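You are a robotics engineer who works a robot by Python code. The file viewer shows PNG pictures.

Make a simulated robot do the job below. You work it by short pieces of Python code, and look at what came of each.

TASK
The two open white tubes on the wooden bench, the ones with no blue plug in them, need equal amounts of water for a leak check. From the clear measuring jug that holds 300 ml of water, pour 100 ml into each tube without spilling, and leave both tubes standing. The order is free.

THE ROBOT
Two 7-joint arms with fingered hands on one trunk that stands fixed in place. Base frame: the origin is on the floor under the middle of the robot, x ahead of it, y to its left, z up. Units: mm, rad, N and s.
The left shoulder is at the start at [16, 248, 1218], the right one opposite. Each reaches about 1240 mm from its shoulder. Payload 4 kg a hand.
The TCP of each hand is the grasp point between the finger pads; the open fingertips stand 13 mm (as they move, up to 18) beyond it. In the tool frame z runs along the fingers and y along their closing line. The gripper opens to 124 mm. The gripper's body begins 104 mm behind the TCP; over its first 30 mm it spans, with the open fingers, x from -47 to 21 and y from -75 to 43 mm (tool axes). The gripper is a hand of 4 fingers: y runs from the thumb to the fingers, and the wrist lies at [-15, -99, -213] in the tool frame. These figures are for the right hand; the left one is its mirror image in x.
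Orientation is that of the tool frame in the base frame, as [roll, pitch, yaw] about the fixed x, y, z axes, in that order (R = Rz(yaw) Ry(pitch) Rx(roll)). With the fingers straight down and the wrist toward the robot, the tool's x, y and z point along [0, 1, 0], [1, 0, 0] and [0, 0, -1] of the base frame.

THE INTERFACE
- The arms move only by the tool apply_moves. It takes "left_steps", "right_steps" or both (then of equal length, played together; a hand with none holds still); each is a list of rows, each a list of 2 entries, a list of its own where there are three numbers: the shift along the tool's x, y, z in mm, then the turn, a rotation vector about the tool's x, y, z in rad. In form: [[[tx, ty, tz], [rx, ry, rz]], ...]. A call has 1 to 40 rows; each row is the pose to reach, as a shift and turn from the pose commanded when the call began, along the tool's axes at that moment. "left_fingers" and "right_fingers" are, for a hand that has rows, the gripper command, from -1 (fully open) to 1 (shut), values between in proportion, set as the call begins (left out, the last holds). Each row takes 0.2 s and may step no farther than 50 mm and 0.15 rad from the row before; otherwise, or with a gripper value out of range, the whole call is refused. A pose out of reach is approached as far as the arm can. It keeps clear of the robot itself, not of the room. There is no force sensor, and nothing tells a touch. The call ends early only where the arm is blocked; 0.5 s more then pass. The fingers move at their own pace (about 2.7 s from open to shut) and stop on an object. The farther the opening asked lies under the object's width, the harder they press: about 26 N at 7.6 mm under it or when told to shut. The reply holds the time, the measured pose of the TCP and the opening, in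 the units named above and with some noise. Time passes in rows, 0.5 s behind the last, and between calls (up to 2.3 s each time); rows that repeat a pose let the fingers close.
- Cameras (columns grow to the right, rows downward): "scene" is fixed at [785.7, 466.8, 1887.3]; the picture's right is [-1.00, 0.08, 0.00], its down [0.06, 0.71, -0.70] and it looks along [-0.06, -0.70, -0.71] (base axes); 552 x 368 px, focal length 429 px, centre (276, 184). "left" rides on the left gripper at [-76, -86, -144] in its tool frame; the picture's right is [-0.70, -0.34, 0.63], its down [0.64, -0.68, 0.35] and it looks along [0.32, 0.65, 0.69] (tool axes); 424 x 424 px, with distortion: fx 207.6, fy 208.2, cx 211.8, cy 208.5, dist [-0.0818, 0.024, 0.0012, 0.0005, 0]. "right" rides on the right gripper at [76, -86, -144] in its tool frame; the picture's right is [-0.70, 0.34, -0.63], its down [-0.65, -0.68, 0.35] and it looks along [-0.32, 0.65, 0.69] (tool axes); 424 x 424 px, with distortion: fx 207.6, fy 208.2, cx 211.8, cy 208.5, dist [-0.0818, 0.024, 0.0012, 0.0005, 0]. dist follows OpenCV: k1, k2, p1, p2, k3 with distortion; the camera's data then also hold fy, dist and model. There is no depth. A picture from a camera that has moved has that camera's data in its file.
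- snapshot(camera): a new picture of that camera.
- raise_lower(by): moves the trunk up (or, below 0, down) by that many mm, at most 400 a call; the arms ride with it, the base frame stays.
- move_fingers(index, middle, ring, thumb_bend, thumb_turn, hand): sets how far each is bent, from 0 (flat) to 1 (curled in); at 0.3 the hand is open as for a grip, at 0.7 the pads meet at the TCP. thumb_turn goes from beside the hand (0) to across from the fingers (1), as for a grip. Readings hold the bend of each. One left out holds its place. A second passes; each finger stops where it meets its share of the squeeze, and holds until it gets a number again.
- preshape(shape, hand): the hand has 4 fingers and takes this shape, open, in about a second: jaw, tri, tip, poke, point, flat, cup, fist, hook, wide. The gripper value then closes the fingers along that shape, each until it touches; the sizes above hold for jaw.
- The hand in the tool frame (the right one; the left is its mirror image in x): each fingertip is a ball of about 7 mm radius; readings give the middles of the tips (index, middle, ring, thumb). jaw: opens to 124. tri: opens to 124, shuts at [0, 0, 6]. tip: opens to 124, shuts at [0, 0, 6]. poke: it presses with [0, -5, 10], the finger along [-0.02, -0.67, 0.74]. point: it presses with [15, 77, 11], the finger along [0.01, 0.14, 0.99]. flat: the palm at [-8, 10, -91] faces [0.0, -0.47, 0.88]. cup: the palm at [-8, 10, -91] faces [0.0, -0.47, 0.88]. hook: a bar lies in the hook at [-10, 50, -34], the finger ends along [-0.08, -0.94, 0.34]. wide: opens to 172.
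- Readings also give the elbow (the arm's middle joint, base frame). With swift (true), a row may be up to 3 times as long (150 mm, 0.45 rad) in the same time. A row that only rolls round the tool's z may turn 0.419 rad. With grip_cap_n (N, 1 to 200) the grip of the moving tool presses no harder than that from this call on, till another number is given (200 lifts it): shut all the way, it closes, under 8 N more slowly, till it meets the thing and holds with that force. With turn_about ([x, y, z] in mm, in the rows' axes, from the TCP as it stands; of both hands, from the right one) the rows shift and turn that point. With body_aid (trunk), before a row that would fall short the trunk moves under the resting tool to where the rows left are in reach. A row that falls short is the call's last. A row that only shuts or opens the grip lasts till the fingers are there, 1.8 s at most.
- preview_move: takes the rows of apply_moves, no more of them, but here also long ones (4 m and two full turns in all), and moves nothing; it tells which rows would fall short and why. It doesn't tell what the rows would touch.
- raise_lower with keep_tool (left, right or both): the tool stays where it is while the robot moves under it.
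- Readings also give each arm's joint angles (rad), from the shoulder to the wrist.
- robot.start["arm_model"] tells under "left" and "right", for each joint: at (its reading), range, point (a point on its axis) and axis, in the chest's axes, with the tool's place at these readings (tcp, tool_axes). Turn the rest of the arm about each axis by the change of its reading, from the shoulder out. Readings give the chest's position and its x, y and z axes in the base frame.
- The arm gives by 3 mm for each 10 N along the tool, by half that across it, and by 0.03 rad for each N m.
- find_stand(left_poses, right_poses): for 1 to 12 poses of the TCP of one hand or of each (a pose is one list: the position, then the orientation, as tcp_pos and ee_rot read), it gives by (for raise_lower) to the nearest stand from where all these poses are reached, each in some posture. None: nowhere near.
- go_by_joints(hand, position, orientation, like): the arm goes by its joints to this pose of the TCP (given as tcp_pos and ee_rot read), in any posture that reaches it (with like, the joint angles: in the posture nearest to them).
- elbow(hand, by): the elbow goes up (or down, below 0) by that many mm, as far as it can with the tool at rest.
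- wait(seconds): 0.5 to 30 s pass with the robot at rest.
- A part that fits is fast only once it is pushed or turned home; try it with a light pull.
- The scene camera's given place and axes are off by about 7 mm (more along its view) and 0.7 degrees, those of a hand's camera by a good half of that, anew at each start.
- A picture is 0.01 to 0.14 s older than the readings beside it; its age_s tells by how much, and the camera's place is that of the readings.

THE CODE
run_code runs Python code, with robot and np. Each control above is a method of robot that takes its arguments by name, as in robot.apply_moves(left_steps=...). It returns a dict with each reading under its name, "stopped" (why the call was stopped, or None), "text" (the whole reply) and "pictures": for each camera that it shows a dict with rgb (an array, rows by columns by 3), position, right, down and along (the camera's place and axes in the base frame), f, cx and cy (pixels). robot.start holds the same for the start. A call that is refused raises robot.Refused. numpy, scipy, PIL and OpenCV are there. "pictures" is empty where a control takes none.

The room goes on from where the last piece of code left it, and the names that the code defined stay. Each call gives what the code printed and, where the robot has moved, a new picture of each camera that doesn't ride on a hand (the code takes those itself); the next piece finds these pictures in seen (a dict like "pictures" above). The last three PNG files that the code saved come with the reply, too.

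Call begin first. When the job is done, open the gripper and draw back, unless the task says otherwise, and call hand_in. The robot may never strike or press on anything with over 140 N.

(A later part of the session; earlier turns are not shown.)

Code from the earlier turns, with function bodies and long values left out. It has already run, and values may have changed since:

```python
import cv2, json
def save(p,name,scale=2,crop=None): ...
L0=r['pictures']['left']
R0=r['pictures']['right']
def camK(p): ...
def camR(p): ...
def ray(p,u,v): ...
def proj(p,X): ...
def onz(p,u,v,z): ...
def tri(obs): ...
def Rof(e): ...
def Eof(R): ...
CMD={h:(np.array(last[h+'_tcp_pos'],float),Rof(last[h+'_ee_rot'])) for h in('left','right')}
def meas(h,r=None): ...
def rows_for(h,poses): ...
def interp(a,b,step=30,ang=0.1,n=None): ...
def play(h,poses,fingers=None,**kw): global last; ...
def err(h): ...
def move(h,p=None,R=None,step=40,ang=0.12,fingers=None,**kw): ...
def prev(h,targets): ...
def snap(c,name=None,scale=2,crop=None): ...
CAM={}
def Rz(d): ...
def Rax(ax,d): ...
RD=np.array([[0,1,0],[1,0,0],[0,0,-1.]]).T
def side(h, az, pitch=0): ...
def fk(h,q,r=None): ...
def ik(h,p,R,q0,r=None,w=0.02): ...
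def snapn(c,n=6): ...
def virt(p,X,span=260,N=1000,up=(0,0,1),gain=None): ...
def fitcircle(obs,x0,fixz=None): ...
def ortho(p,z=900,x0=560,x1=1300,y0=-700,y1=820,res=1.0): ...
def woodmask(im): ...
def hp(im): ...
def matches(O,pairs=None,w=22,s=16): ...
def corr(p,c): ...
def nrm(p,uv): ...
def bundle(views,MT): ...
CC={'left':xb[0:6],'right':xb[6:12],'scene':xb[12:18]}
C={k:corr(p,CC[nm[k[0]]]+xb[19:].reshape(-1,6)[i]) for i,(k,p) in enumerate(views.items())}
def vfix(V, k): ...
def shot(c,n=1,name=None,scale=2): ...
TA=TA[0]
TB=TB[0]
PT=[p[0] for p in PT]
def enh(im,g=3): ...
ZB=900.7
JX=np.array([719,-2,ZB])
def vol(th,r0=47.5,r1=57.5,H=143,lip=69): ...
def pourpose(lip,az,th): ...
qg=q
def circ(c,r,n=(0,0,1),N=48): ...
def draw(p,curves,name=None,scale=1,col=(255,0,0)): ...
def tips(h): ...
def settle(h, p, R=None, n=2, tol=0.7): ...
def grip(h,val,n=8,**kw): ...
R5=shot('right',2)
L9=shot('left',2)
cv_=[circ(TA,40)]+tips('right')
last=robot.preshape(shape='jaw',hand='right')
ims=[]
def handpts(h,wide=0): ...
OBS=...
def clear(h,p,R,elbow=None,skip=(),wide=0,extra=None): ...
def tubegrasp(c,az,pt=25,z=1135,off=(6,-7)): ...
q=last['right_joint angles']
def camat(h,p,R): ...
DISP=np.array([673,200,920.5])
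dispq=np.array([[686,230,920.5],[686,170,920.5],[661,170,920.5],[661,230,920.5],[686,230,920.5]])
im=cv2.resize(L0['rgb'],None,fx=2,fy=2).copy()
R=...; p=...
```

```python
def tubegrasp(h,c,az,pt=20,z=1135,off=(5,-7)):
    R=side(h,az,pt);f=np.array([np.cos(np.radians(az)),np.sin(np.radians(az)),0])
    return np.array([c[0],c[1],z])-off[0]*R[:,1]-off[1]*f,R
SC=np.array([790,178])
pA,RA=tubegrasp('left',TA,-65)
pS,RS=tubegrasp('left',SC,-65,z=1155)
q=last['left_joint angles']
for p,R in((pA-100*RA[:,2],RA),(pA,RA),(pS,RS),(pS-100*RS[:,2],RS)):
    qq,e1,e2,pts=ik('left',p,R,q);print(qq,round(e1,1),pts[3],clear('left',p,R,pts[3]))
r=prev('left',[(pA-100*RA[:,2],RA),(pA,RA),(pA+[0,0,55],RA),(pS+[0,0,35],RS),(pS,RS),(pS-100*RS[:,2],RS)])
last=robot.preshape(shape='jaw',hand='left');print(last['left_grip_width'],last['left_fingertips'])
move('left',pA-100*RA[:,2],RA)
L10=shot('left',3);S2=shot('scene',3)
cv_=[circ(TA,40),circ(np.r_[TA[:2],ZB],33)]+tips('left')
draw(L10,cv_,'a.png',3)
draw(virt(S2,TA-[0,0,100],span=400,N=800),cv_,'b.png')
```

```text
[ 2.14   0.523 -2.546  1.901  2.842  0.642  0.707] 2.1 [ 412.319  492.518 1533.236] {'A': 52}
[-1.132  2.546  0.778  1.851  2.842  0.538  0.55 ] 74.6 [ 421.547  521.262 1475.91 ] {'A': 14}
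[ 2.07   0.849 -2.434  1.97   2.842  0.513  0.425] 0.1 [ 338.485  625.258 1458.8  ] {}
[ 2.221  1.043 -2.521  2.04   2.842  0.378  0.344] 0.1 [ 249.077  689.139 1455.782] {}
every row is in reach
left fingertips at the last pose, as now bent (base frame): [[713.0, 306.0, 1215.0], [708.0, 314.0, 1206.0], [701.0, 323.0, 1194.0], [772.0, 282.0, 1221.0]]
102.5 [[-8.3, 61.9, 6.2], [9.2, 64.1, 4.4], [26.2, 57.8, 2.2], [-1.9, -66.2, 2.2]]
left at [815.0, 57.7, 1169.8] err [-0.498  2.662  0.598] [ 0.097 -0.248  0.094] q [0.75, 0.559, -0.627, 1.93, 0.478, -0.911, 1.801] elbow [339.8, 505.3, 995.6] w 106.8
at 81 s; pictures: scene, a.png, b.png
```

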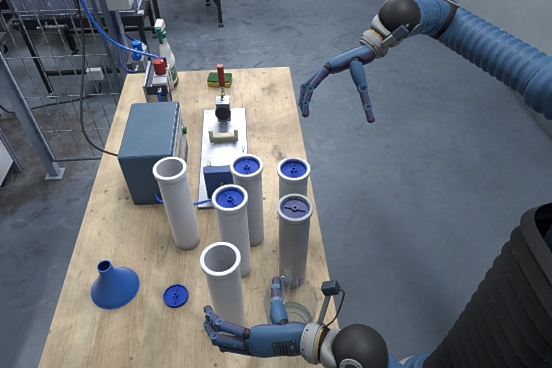

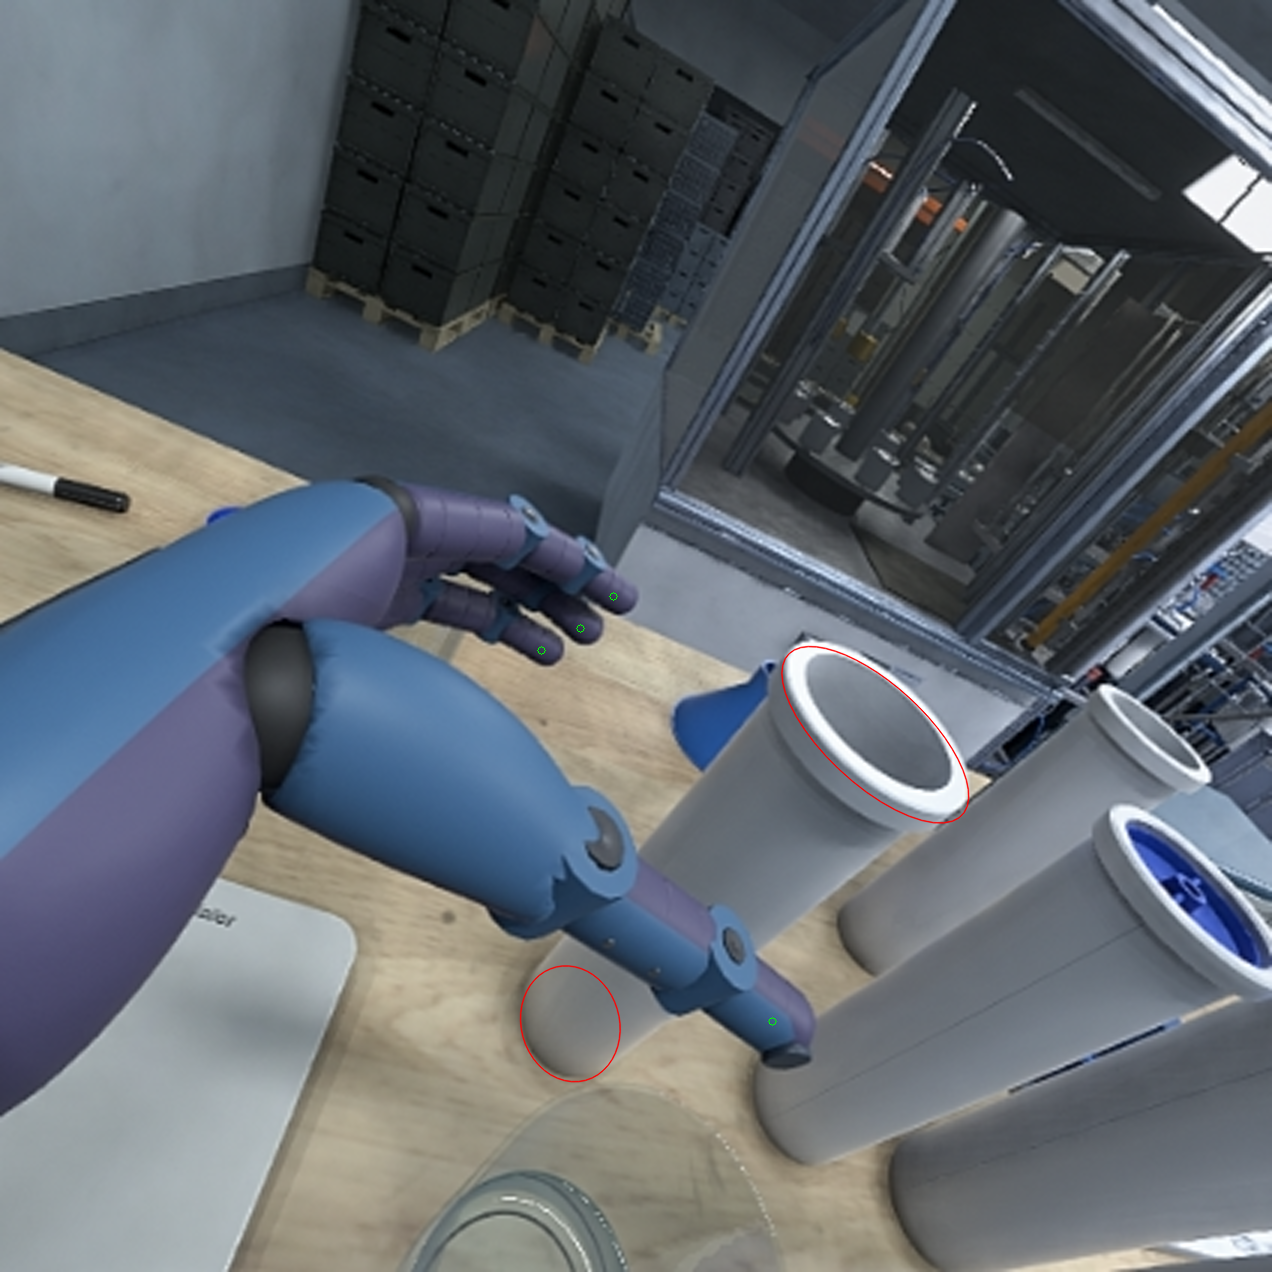

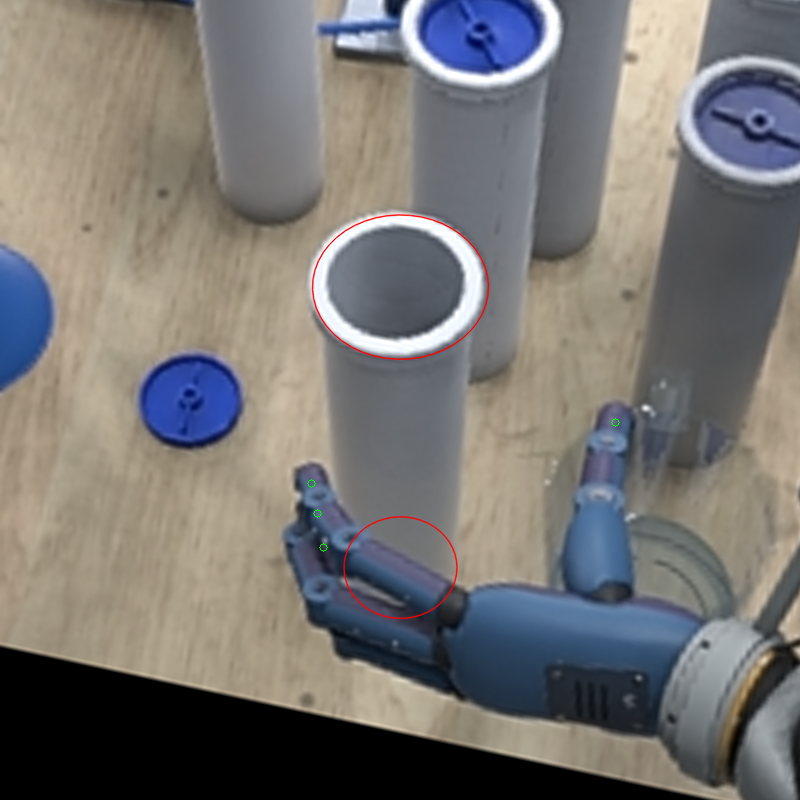

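```python
grip('left',-1,5)
move('left',pA,RA,step=20)
settle('left',pA,RA)
grip('left',-0.55,4)
La=shot('left',1);Sa=shot('scene',2)
grip('left',1,10,grip_cap_n=18)
Lb=shot('left',1);Sb=shot('scene',2);Rb=shot('right',2)
cv_=[circ(TA,40),circ(np.r_[TA[:2],ZB],33)]+tips('left')
save(np.vstack([np.hstack([draw(virt(p,TA-[0,0,40],span=220,N=640),cv_) for p in ps]) for ps in((La,Sa),(Lb,Sb))]),'a.png',1)
draw(virt(Rb,TA-[0,0,120],span=400,N=800),cv_,'b.png')
```

```text
left width 106.8 [0.3, 0.3, 0.3, 0.32, 0.98] [[-8.4, 69.5, 5.1], [9.1, 69.0, 4.8], [25.1, 69.4, -0.1], [-1.0, -69.0, 1.0]] [815.1, 58.1, 1172.2]
left at [854.9, -28.9, 1137.5] err [-0.311  1.227  2.5  ] [ 0.097 -0.248  0.037] q [0.784, 0.394, -0.696, 1.787, 0.347, -0.883, 1.815] elbow [375.5, 427.8, 982.9] w 106.8
left settled [854.7, -28.3, 1134.0] [-3.134, 1.224, 2.015]
left width 97.7 [0.39, 0.39, 0.39, 0.39, 0.99] [[-8.0, 54.8, 4.4], [8.5, 55.5, 4.9], [25.1, 56.2, 0.2], [-0.1, -55.7, 4.1]] [854.6, -29.3, 1134.0]
left width 80.4 [0.47, 0.46, 0.46, 0.42, 0.99] [[-7.5, 42.6, 5.2], [8.6, 44.4, 4.6], [25.1, 45.1, 0.2], [-0.1, -46.9, 6.4]] [854.6, -29.2, 1134.0]
at 93 s; pictures: scene, a.png, b.png
```

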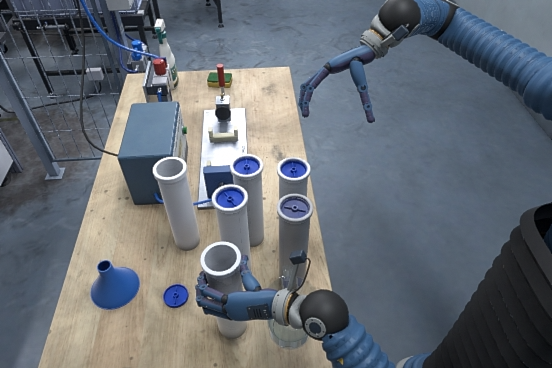

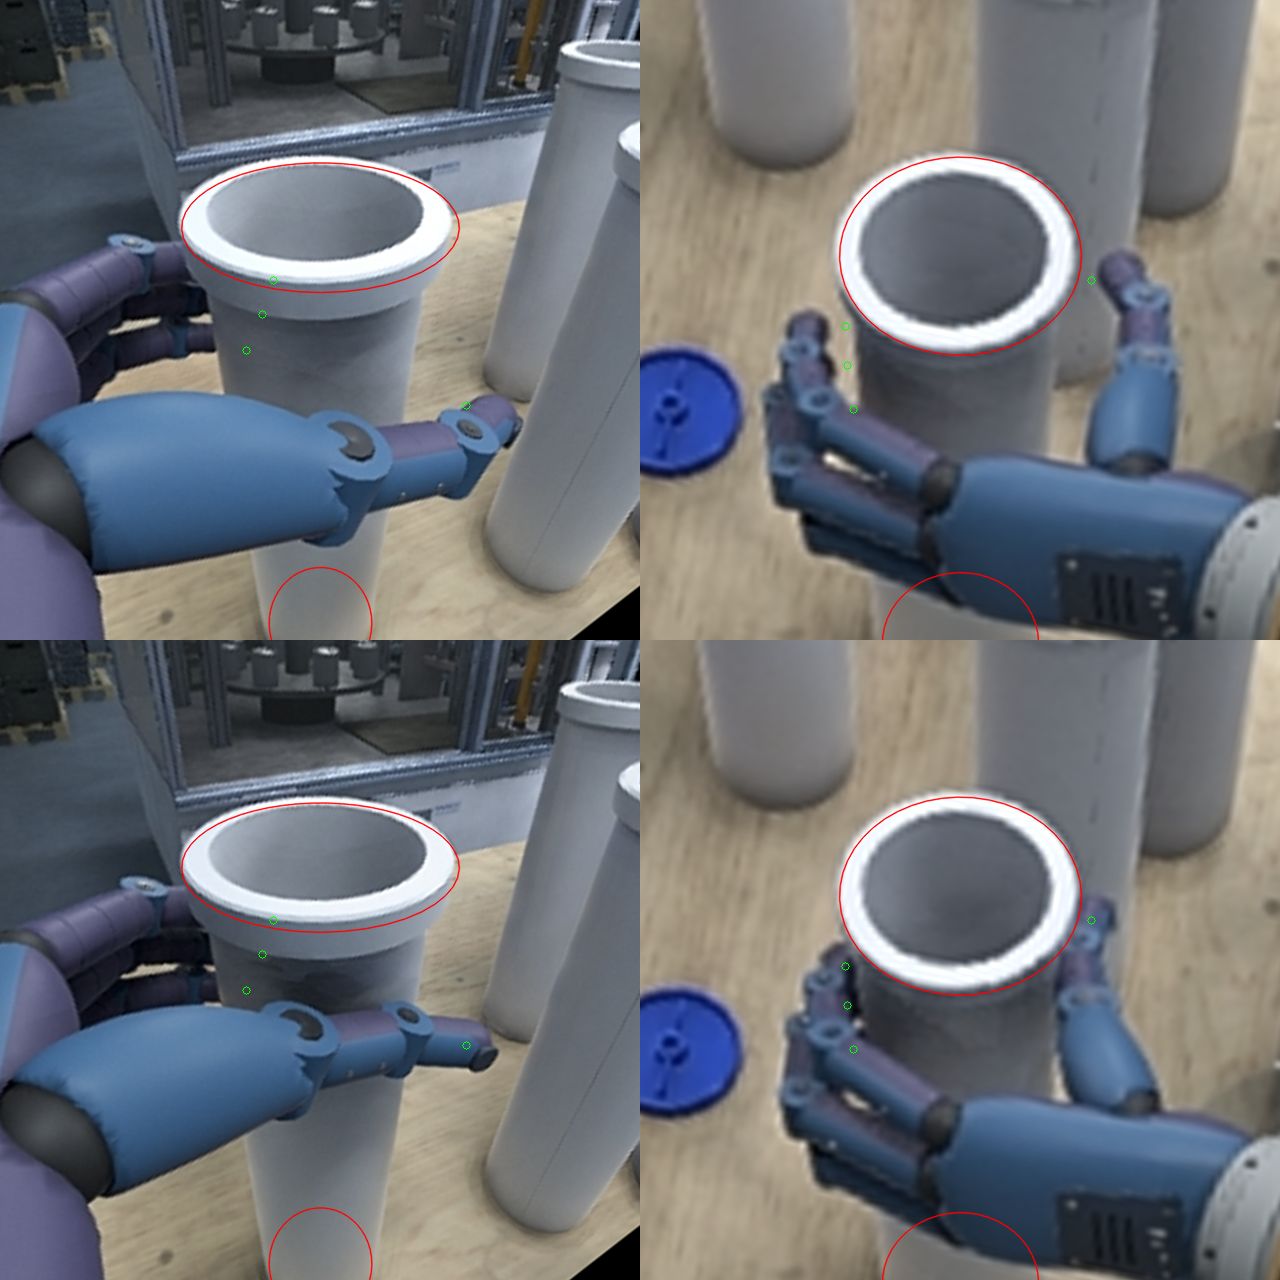

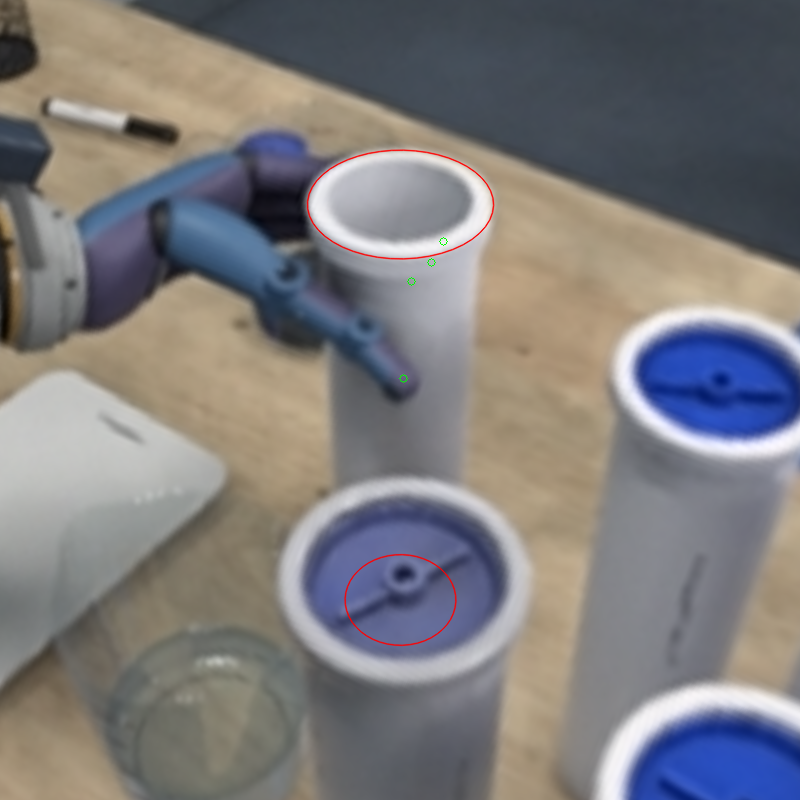

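```python
pm,Rm=meas('left');GA=(pm,Rm)
tubeT=Rm.T@(np.r_[TA[:2],1187]-pm);tubeB=Rm.T@(np.r_[TA[:2],ZB]-pm)
def tubecurves(h,T=None,B=None):
    p,R=meas(h);T=p+R@(tubeT if T is None else T);B=p+R@(tubeB if B is None else B);n=T-B
    return [circ(T,40,n),circ(B,33,n)],T,B
move('left',CMD['left'][0]+[0,0,15],step=8)
Lc=shot('left',1);
move('left',CMD['left'][0]+[0,0,45],step=15)
Ld=shot('left',1);Sd=shot('scene',2);Rd=shot('right',2)
cv_,T,B=tubecurves('left');print(T,B)
draw(Ld,cv_,'a.png',2)
save(np.hstack([draw(virt(p,(T+B)/2,span=400,N=800),cv_) for p in(Sd,Rd)]),'b.png',1)
```

```text
left at [855.9, -29.7, 1148.9] err [0.466 1.481 1.   ] [-0.095 -0.049  0.001] q [0.799, 0.394, -0.698, 1.789, 0.358, -0.894, 1.826] elbow [381.6, 425.9, 988.4] w 79.9
left at [855.2, -29.6, 1194.3] err [-0.234  1.581  1.4  ] [-0.095 -0.049  0.001] q [0.853, 0.393, -0.688, 1.805, 0.396, -0.956, 1.822] elbow [400.3, 426.8, 1007.9] w 80.0
[ 857.467  -22.031 1247.291] [857.016 -22.24  960.991]
at 96 s; pictures: scene, a.png, b.png
```

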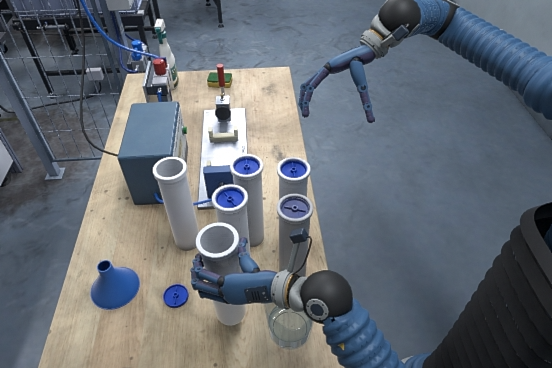

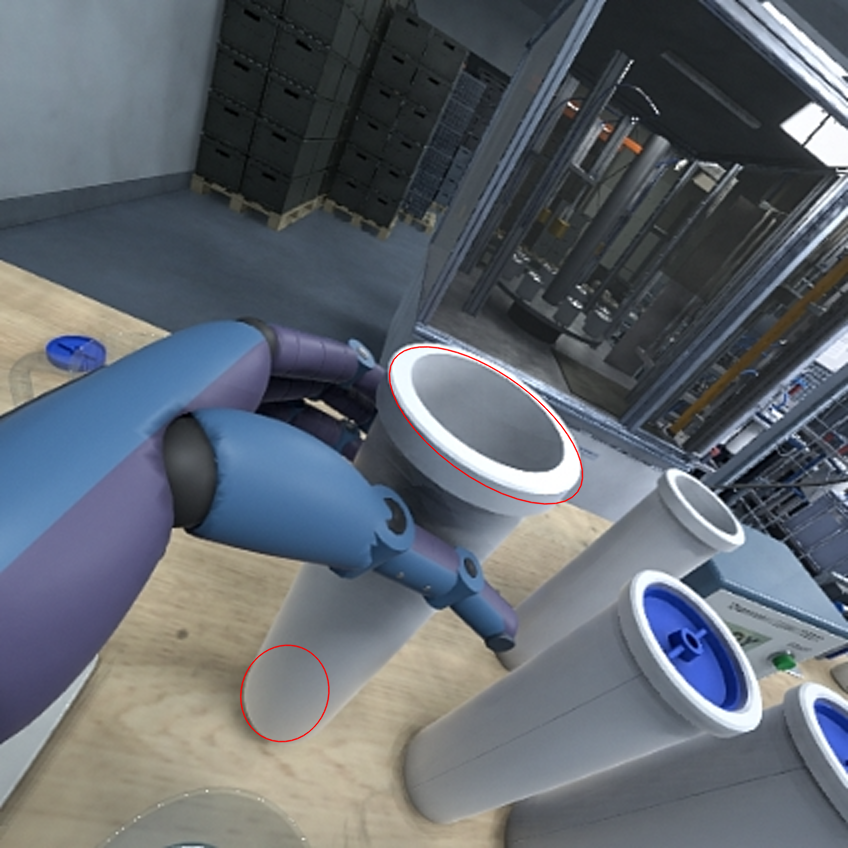

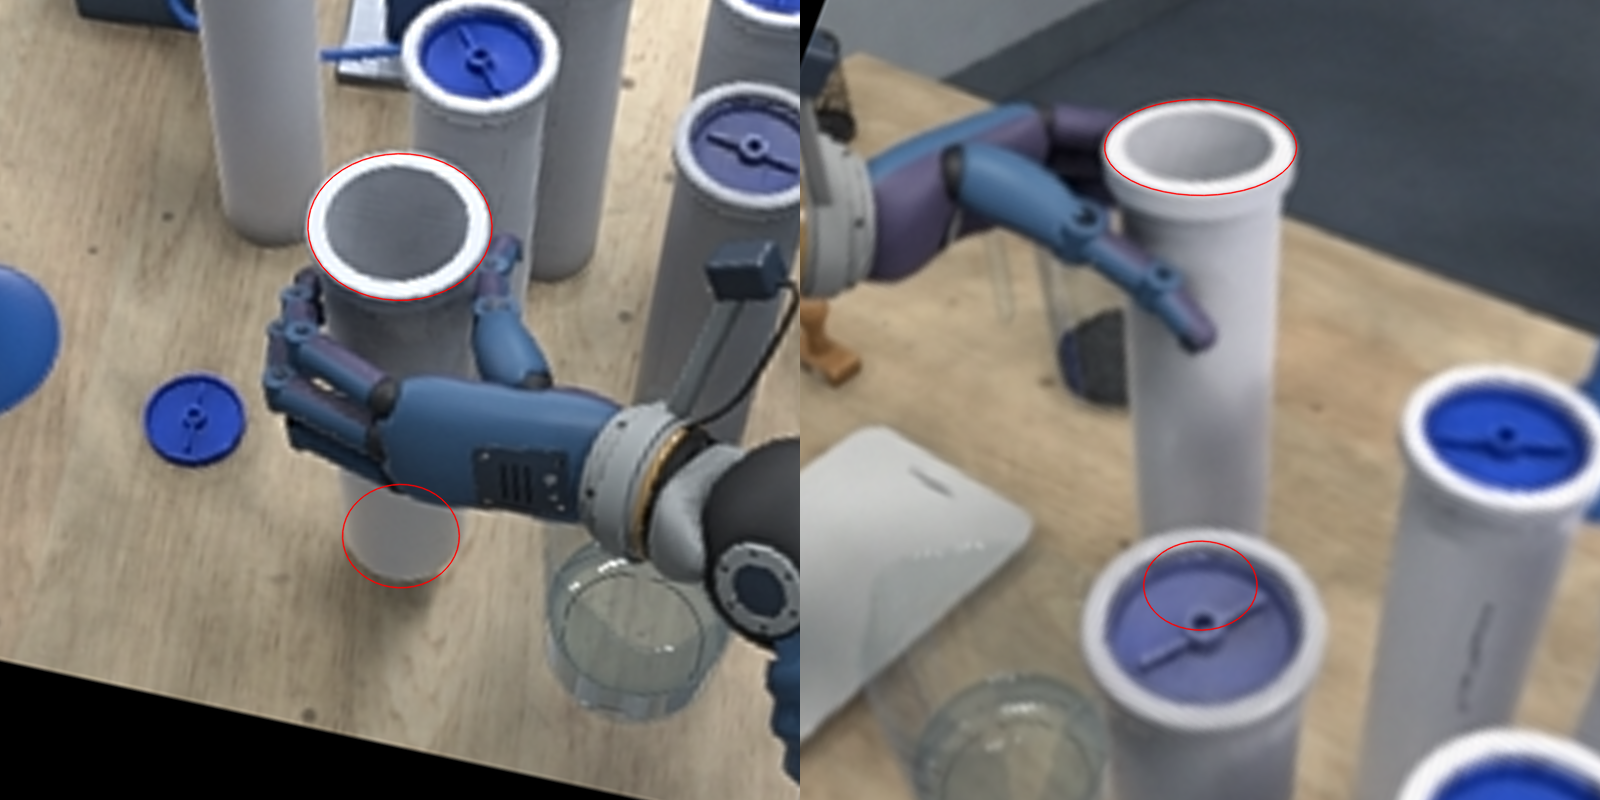

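```python
def disp(p,res=0.25):
    return ortho(p,z=920.5,x0=652,x1=695,y0=155,y1=245,res=res)[0]
def tubeto(h,xy,zb,R=None,**kw):
    # put the held tube's base centre at xy,zb (measured frame)
    pm,Rm=meas(h);pc,Rc=CMD[h]
    R=Rm if R is None else R
    p=np.r_[xy,zb]-R@tubeB
    return move(h,p+(pc-pm),R@Rm.T@Rc,**kw)
tubeto('left',[865,100],961,step=25)
tubeto('left',SC,940,R=GA[1],step=20)
pv,Rv=np.array([520,-130,1150]),side('right',95,35)
print(clear('right',pv,Rv));r=prev('right',[([520,-200,1300],Rv),(pv,Rv)])
move('right',[520,-200,1300],Rv);move('right',pv,Rv)
Rd=shot('right',2);Ld=shot('left',1)
cv_,T,B=tubecurves('left');print(T,B,Rd['position'])
draw(Rd,cv_,'a.png',2);save(disp(Rd),'d.png',1)
```

```text
left at [864.3, 93.3, 1193.7] err [0.882 2.24  0.791] [-0.095 -0.049  0.001] q [0.827, 0.581, -0.621, 1.819, 0.599, -0.86, 1.726] elbow [358.7, 516.6, 1029.2] w 79.2
left at [785.8, 169.7, 1174.2] err [-1.134  1.471  1.691] [ 0.009 -0.001  0.173] q [0.67, 0.77, -0.532, 2.002, 0.663, -0.819, 1.752] elbow [272.5, 595.7, 1026.6] w 79.2
{'P2': 54}
every row is in reach
right fingertips at the last pose, as now bent (base frame): [[586.0, -117.0, 1156.0], [587.0, -126.0, 1142.0], [588.0, -139.0, 1131.0], [449.0, -137.0, 1151.0]]
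right at [517.5, -199.6, 1302.6] err [-2.5  0.4  2.6] [-0.037 -0.188  0.078] q [1.281, 1.382, -0.99, 2.347, -1.48, 0.723, -1.888] elbow [138.8, -753.8, 1292.9] w 124.0
right at [518.1, -131.9, 1153.0] err [-1.9 -1.9  3. ] [-0.037 -0.188  0.078] q [1.098, 1.269, -1.164, 2.407, -2.021, 0.572, -1.613] elbow [183.2, -734.3, 1239.8] w 124.0
[ 788.351  176.986 1226.818] [787.991 177.766 940.519] [ 443.635 -213.178 1296.029]
at 105 s; pictures: scene, a.png, d.png
```

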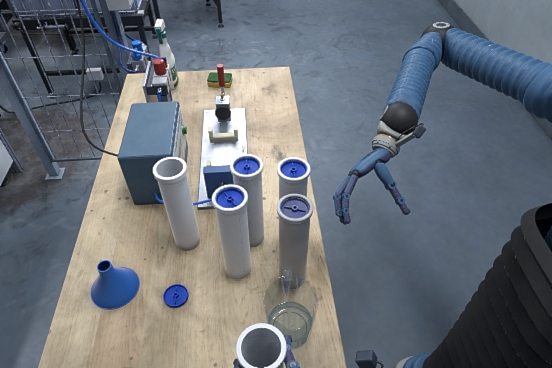

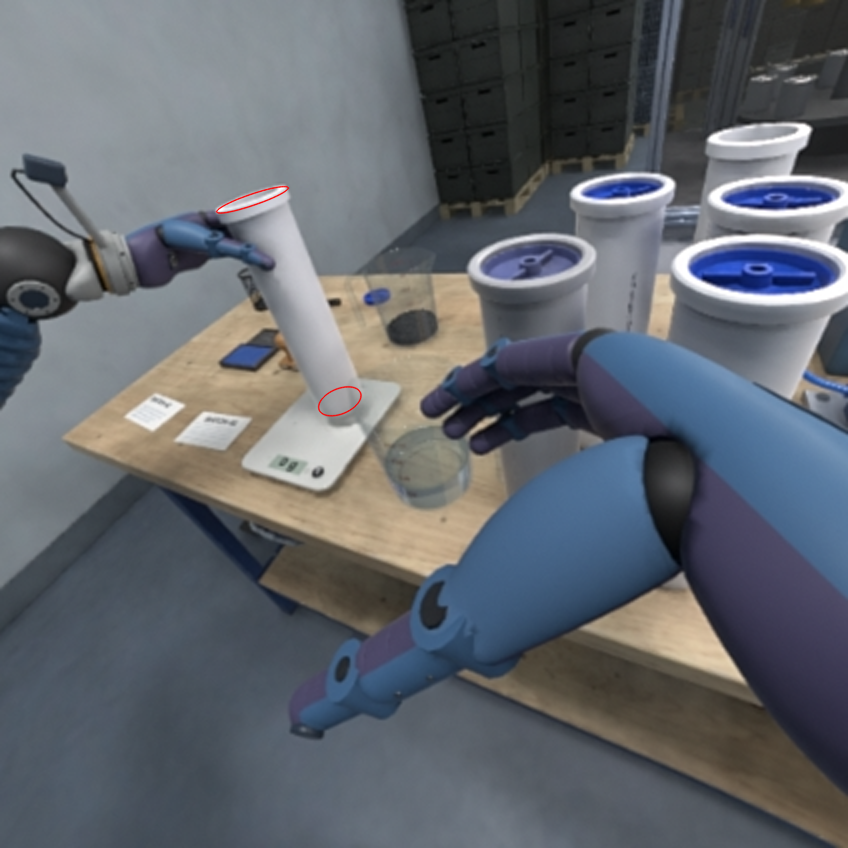

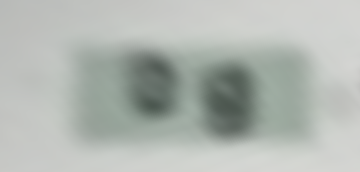

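```python
ims=[]
tubeto('left',SC,925,R=GA[1],step=10)
for i in range(4):
    Rd=shot('right',2);cv_,T,B=tubecurves('left');print(B,T-B)
    ims.append(disp(Rd))
    if i<3: move('left',CMD['left'][0]-[0,0,1.5])
save(np.vstack(ims),'d.png',1)
Ld=shot('left',1);draw(Ld,cv_,'a.png',2)
```

```text
left at [788.0, 172.2, 1158.9] err [-0.649  3.101  1.891] [0.175 0.186 0.008] q [0.653, 0.771, -0.541, 1.988, 0.653, -0.791, 1.749] elbow [267.0, 595.8, 1023.1] w 79.1
[789.52  180.194 925.61 ] [  0.815  -0.569 286.298]
left at [788.0, 172.2, 1156.2] err [-0.649  3.101  0.691] [0.217 0.095 0.001] q [0.649, 0.77, -0.541, 1.988, 0.649, -0.787, 1.749] elbow [267.6, 598.3, 1021.0] w 79.1
[789.891 180.366 922.919] [  0.36   -0.78  286.299]
left at [787.9, 170.9, 1154.9] err [-0.749  1.801  0.891] [0.217 0.095 0.001] q [0.646, 0.771, -0.541, 1.988, 0.649, -0.785, 1.749] elbow [267.6, 598.3, 1021.0] w 79.1
[789.791 179.066 921.619] [  0.36   -0.78  286.299]
left at [788.1, 172.5, 1152.6] err [-0.549  3.401  0.091] [0.217 0.095 0.001] q [0.644, 0.77, -0.541, 1.986, 0.648, -0.784, 1.747] elbow [265.0, 595.1, 1021.8] w 79.1
[789.991 180.666 919.319] [  0.36   -0.78  286.299]
at 107 s; pictures: scene, d.png, a.png
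```

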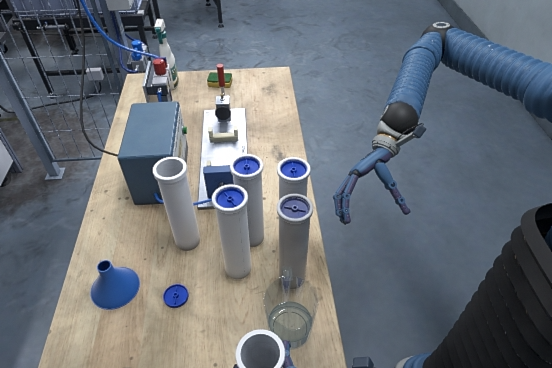

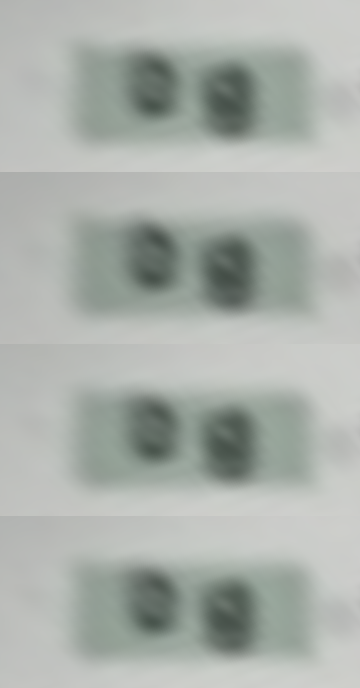

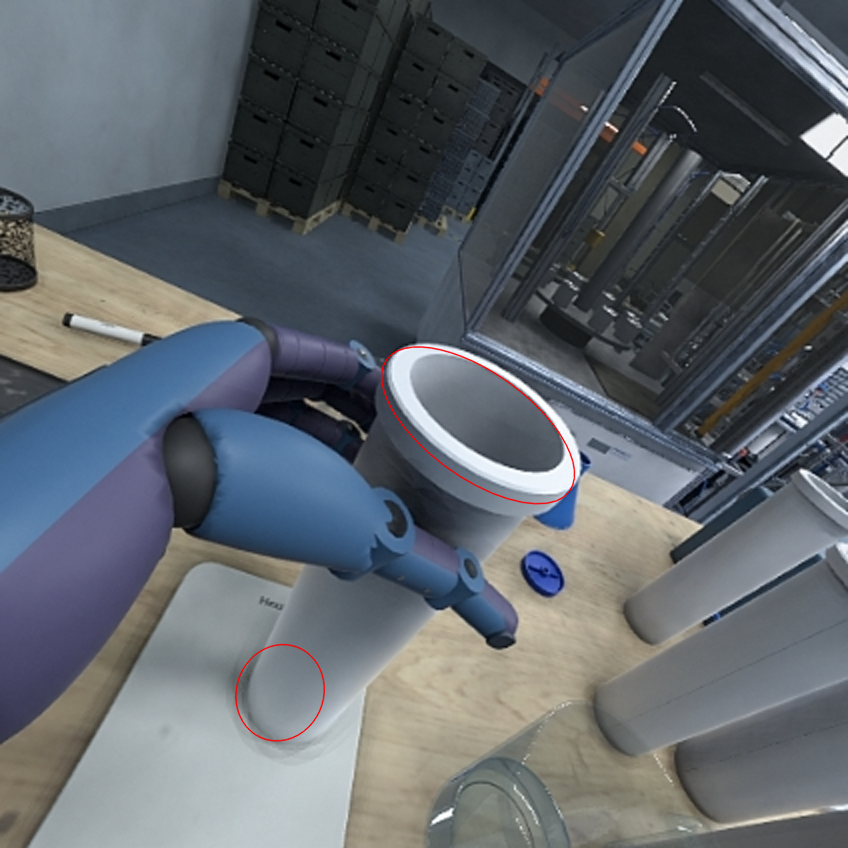

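```python
ref=cv2.cvtColor(ims[-1],cv2.COLOR_RGB2GRAY).astype(float)
def changed(im,ref):
    g=cv2.cvtColor(im,cv2.COLOR_RGB2GRAY).astype(float)
    t=ref[50:140,80:310].astype(np.float32)
    return 1-cv2.matchTemplate(g[35:160,60:330].astype(np.float32),t,cv2.TM_CCOEFF_NORMED).max()
ims=[]
for i in range(4):
    last=robot.wait(seconds=1)
    Rd=shot('right',2);cv_,T,B=tubecurves('left');ims.append(disp(Rd));c=changed(ims[-1],ref);print(B,c)
    if c>0.06 or i==3: break
    move('left',CMD['left'][0]-[0,0,1.5])
save(np.vstack(ims),'d.png',1)
draw(virt(Rd,B+[0,0,20],span=200,N=700),cv_,'a.png')
```

```text
[789.891 180.666 919.319] 0.0022440553
left at [788.4, 172.8, 1152.1] err [-0.249  3.701  1.091] [0.217 0.095 0.001] q [0.644, 0.77, -0.541, 1.984, 0.648, -0.78, 1.747] elbow [265.0, 595.1, 1021.8] w 79.1
[789.291 178.966 919.919] 0.5110717
at 110 s; pictures: scene, d.png, a.png
```

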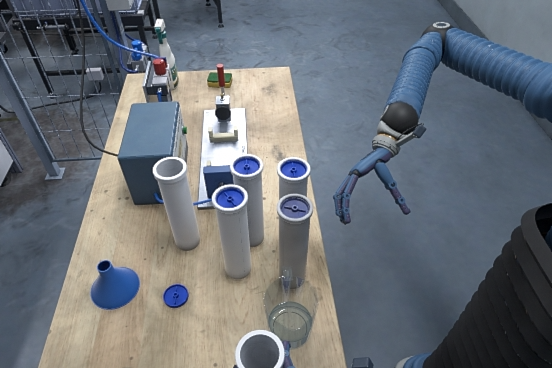

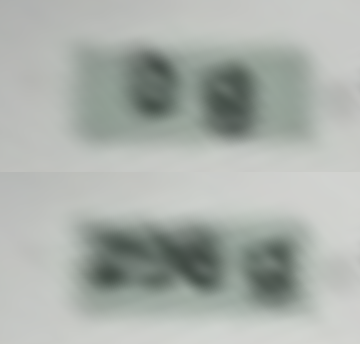

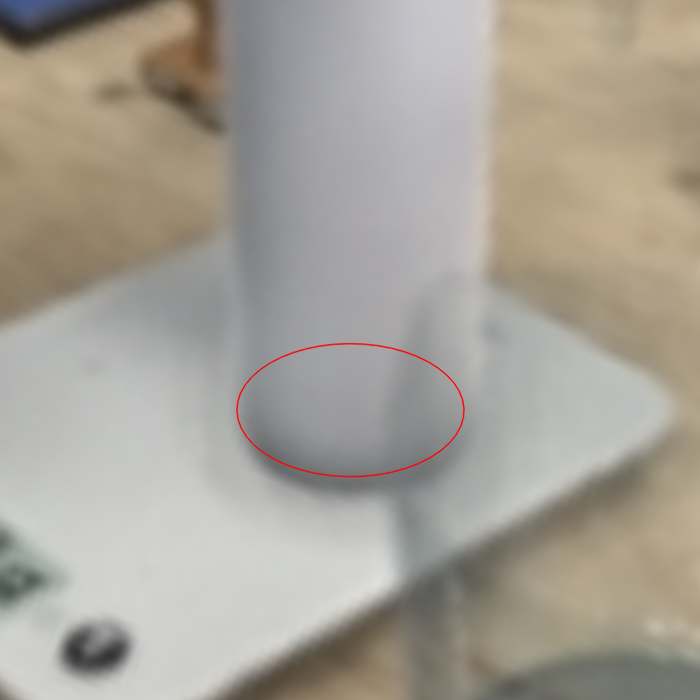

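```python
PLACE_A=(CMD['left'],meas('left'))
grip('left',-0.5,4);grip('left',-1,5)
p,R=CMD['left']
move('left',p-110*R[:,2],step=20)
Le=shot('left',2);Se=shot('scene',2)
move('left',[600,300,1150],side('left',-65,35))
Lf=shot('left',3);Rf=shot('right',3)
save(np.vstack([disp(Lf),disp(Rf)]),'d.png',2)
TS=np.r_[789.5,179,1206.5]
draw(Lf,[circ(TS,40),circ(TS,31.5)],'a.png',2)
save(np.hstack([draw(virt(p,TS,span=140,N=600),[circ(TS,31.5)]) for p in(Le,Se,Rf)]),'b.png',1)
```

```text
left width 93.9 [0.4, 0.4, 0.4, 0.4, 0.99] [[-8.4, 53.4, 4.5], [8.8, 53.7, 5.5], [24.5, 55.1, 0.5], [-0.3, -55.1, 4.2]] [787.5, 170.8, 1152.8]
left width 122.9 [0.3, 0.3, 0.3, 0.31, 0.98] [[-7.9, 69.0, 4.9], [9.1, 69.4, 3.8], [24.6, 69.3, 0.2], [0.6, -68.8, 0.8]] [787.5, 170.9, 1152.8]
left at [744.3, 265.4, 1189.4] err [-0.567  2.32   1.64 ] [0.217 0.095 0.001] q [0.578, 0.99, -0.445, 2.056, 0.848, -0.707, 1.714] elbow [201.5, 674.9, 1079.1] w 122.9
left at [598.8, 301.0, 1149.8] err [-1.2  1.  -0.2] [-0.099 -0.068  0.25 ] q [0.319, 1.354, -0.335, 2.346, 0.812, -0.747, 1.857] elbow [80.6, 750.2, 1199.7] w 122.9
at 118 s; pictures: scene, d.png, a.png, b.png
```

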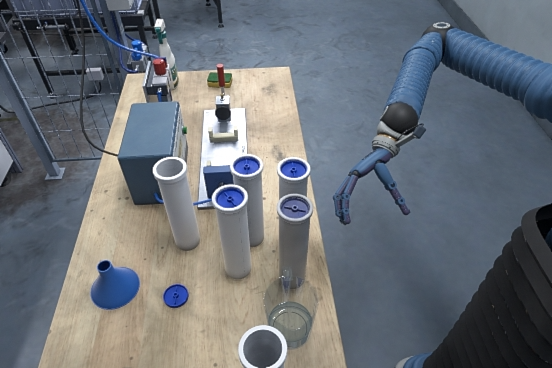

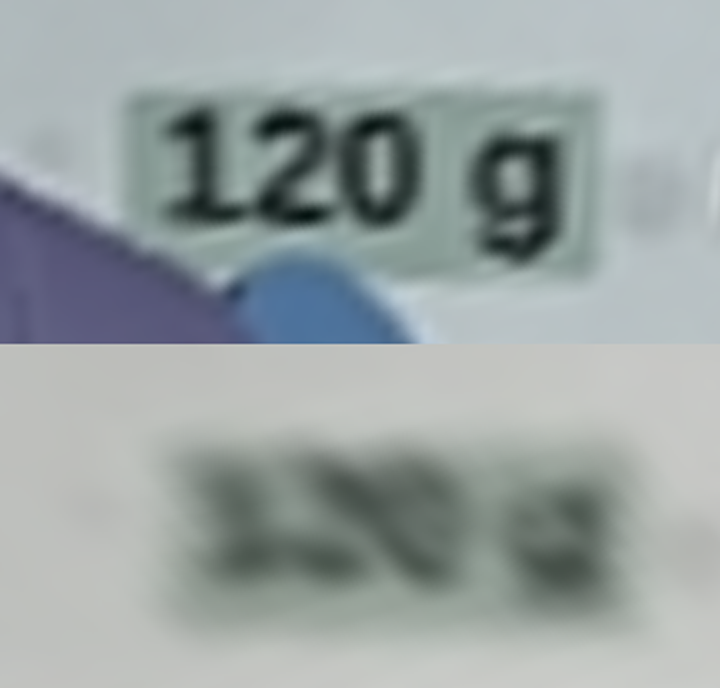

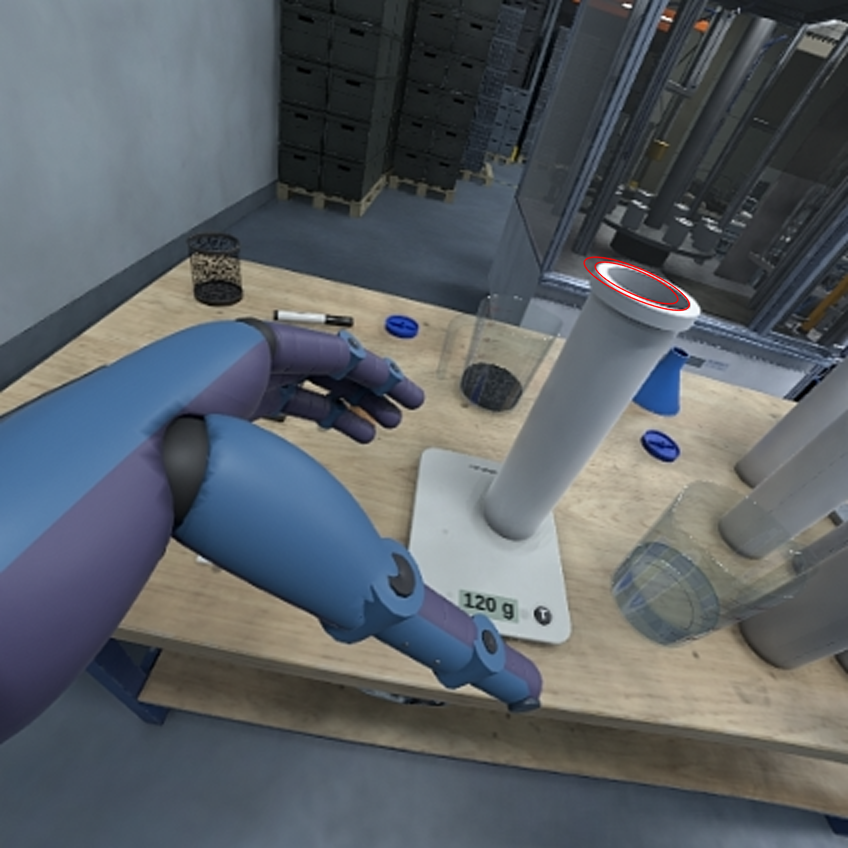

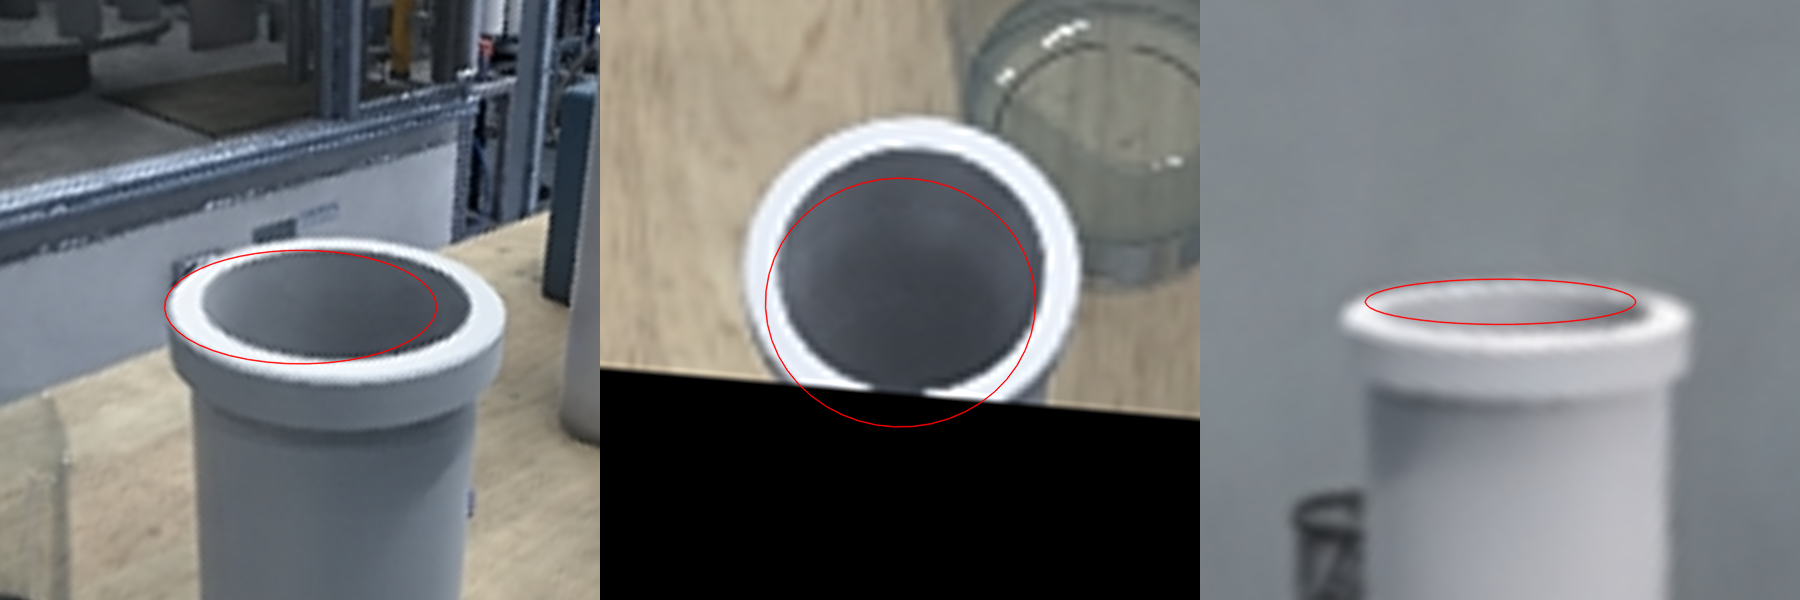

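```python
Va,Vb,Vc=[virt(p,TS,span=140,N=600) for p in(Le,Se,Rf)]
r_=tri([(Va,337,303),(Vb,313,270),(Vc,317,310)]);print(r_);TS=r_[0]
draw(Lf,[circ(TS,40),circ(TS,31.5),circ(np.r_[TS[:2],920],32)],'a.png',2)
print(last['chest position'],last['trunk travel left (down, up)'])
for flip in(0,1):
  for az in(40,60,75,88,105):
    q=qg.copy()
    if flip: q[4]+=np.pi;q[5]*=-1;q[6]-=np.pi
    o=[]
    for th in(0,30,55,72):
        p,R=pourpose([786,165,1222],az,th)
        q,e1,e2,pts=ik('left',p,R,q)
        if th in(55,72):print(flip,az,th,q,round(e1,1),round(e2,1),pts[3].round(),pts[5].round())
```

```text
(array([ 786.519,  170.372, 1204.888]), [0.7, 0.3, 0.8])
[-25.9, 0.2, 1307.5] [-465.0, 13.0]
0 40 55 [ 0.778  0.884 -0.775  2.153  0.742 -0.619  2.982] 0.0 0.0 [ 273.  635. 1078.] [ 543.  268. 1233.]
0 40 72 [ 0.669  0.734 -0.522  2.146  0.963 -0.826  2.982] 0.0 0.0 [ 281.  584. 1016.] [ 550.  273. 1268.]
0 60 55 [ 0.556  0.453 -0.489  2.19   0.26  -1.084  2.982] 0.0 0.0 [287. 461. 922.] [ 523.  179. 1233.]
0 60 72 [ 0.521  0.242 -0.299  2.192  0.375 -1.229  2.982] 0.0 0.0 [292. 363. 886.] [ 527.  186. 1268.]
0 75 55 [ 0.501  0.163 -0.424  2.146 -0.118 -1.244  2.921] 0.0 0.0 [286. 319. 873.] [ 528.  110. 1233.]
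0 75 72 [ 0.499  0.003 -0.293  2.155 -0.039 -1.305  2.982] 0.0 0.0 [289. 240. 869.] [ 530.  118. 1268.]
0 88 55 [ 0.481 -0.047 -0.389  2.062 -0.451 -1.275  2.905] 0.0 0.0 [279. 211. 865.] [ 547.   53. 1233.]
0 88 72 [ 0.485 -0.197 -0.272  2.077 -0.391 -1.281  2.982] 0.0 0.0 [277. 138. 876.] [ 547.   62. 1268.]
0 105 55 [ 0.492 -0.268 -0.326  1.901 -0.872 -1.253  2.982] 0.0 0.0 [275. 100. 886.] [ 590.  -12. 1233.]
0 105 72 [ 0.502 -0.381 -0.202  1.961 -0.743 -1.217  2.982] 10.3 4.4 [272.  49. 906.] [ 582.   19. 1273.]
1 40 55 [ 1.903  0.97  -2.14   2.153  2.842  0.41   1.352] 0.0 0.0 [ 317.  661. 1394.] [ 543.  268. 1233.]
1 40 72 [ 2.036  0.95  -2.227  2.146  2.842  0.312  1.72 ] 0.0 0.0 [ 310.  656. 1435.] [ 550.  273. 1268.]
1 60 55 [ 2.177  0.597 -2.546  2.17   2.842  0.937  1.79 ] 8.3 4.5 [ 389.  525. 1536.] [ 531.  196. 1214.]
1 60 72 [ 2.242  0.615 -2.546  2.171  2.842  0.813  2.099] 7.8 4.7 [ 369.  533. 1557.] [ 536.  203. 1249.]
1 75 55 [ 0.359 -0.381 -0.132  2.14   2.842  1.154 -0.774] 8.5 4.3 [212.  51. 872.] [ 524.   85. 1237.]
1 75 72 [ 0.423 -0.381 -0.145  2.145  2.842  1.267 -0.478] 12.5 6.6 [240.  50. 886.] [ 524.   80. 1274.]
1 88 55 [ 0.481 -0.047 -0.389  2.062  2.691  1.275 -0.236] 0.0 0.0 [279. 211. 865.] [ 547.   53. 1233.]
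1 88 72 [ 0.498 -0.155 -0.3    2.077  2.762  1.299 -0.115] 0.0 0.0 [284. 158. 876.] [ 547.   62. 1268.]
1 105 55 [ 0.522 -0.19  -0.386  1.901  2.31   1.321 -0.098] 0.0 0.0 [292. 137. 886.] [ 590.  -12. 1233.]
1 105 72 [ 0.537 -0.277 -0.31   1.922  2.366  1.3    0.054] 0.0 0.0 [293.  96. 900.] [ 588.   -4. 1268.]
at 118 s; pictures: a.png
```

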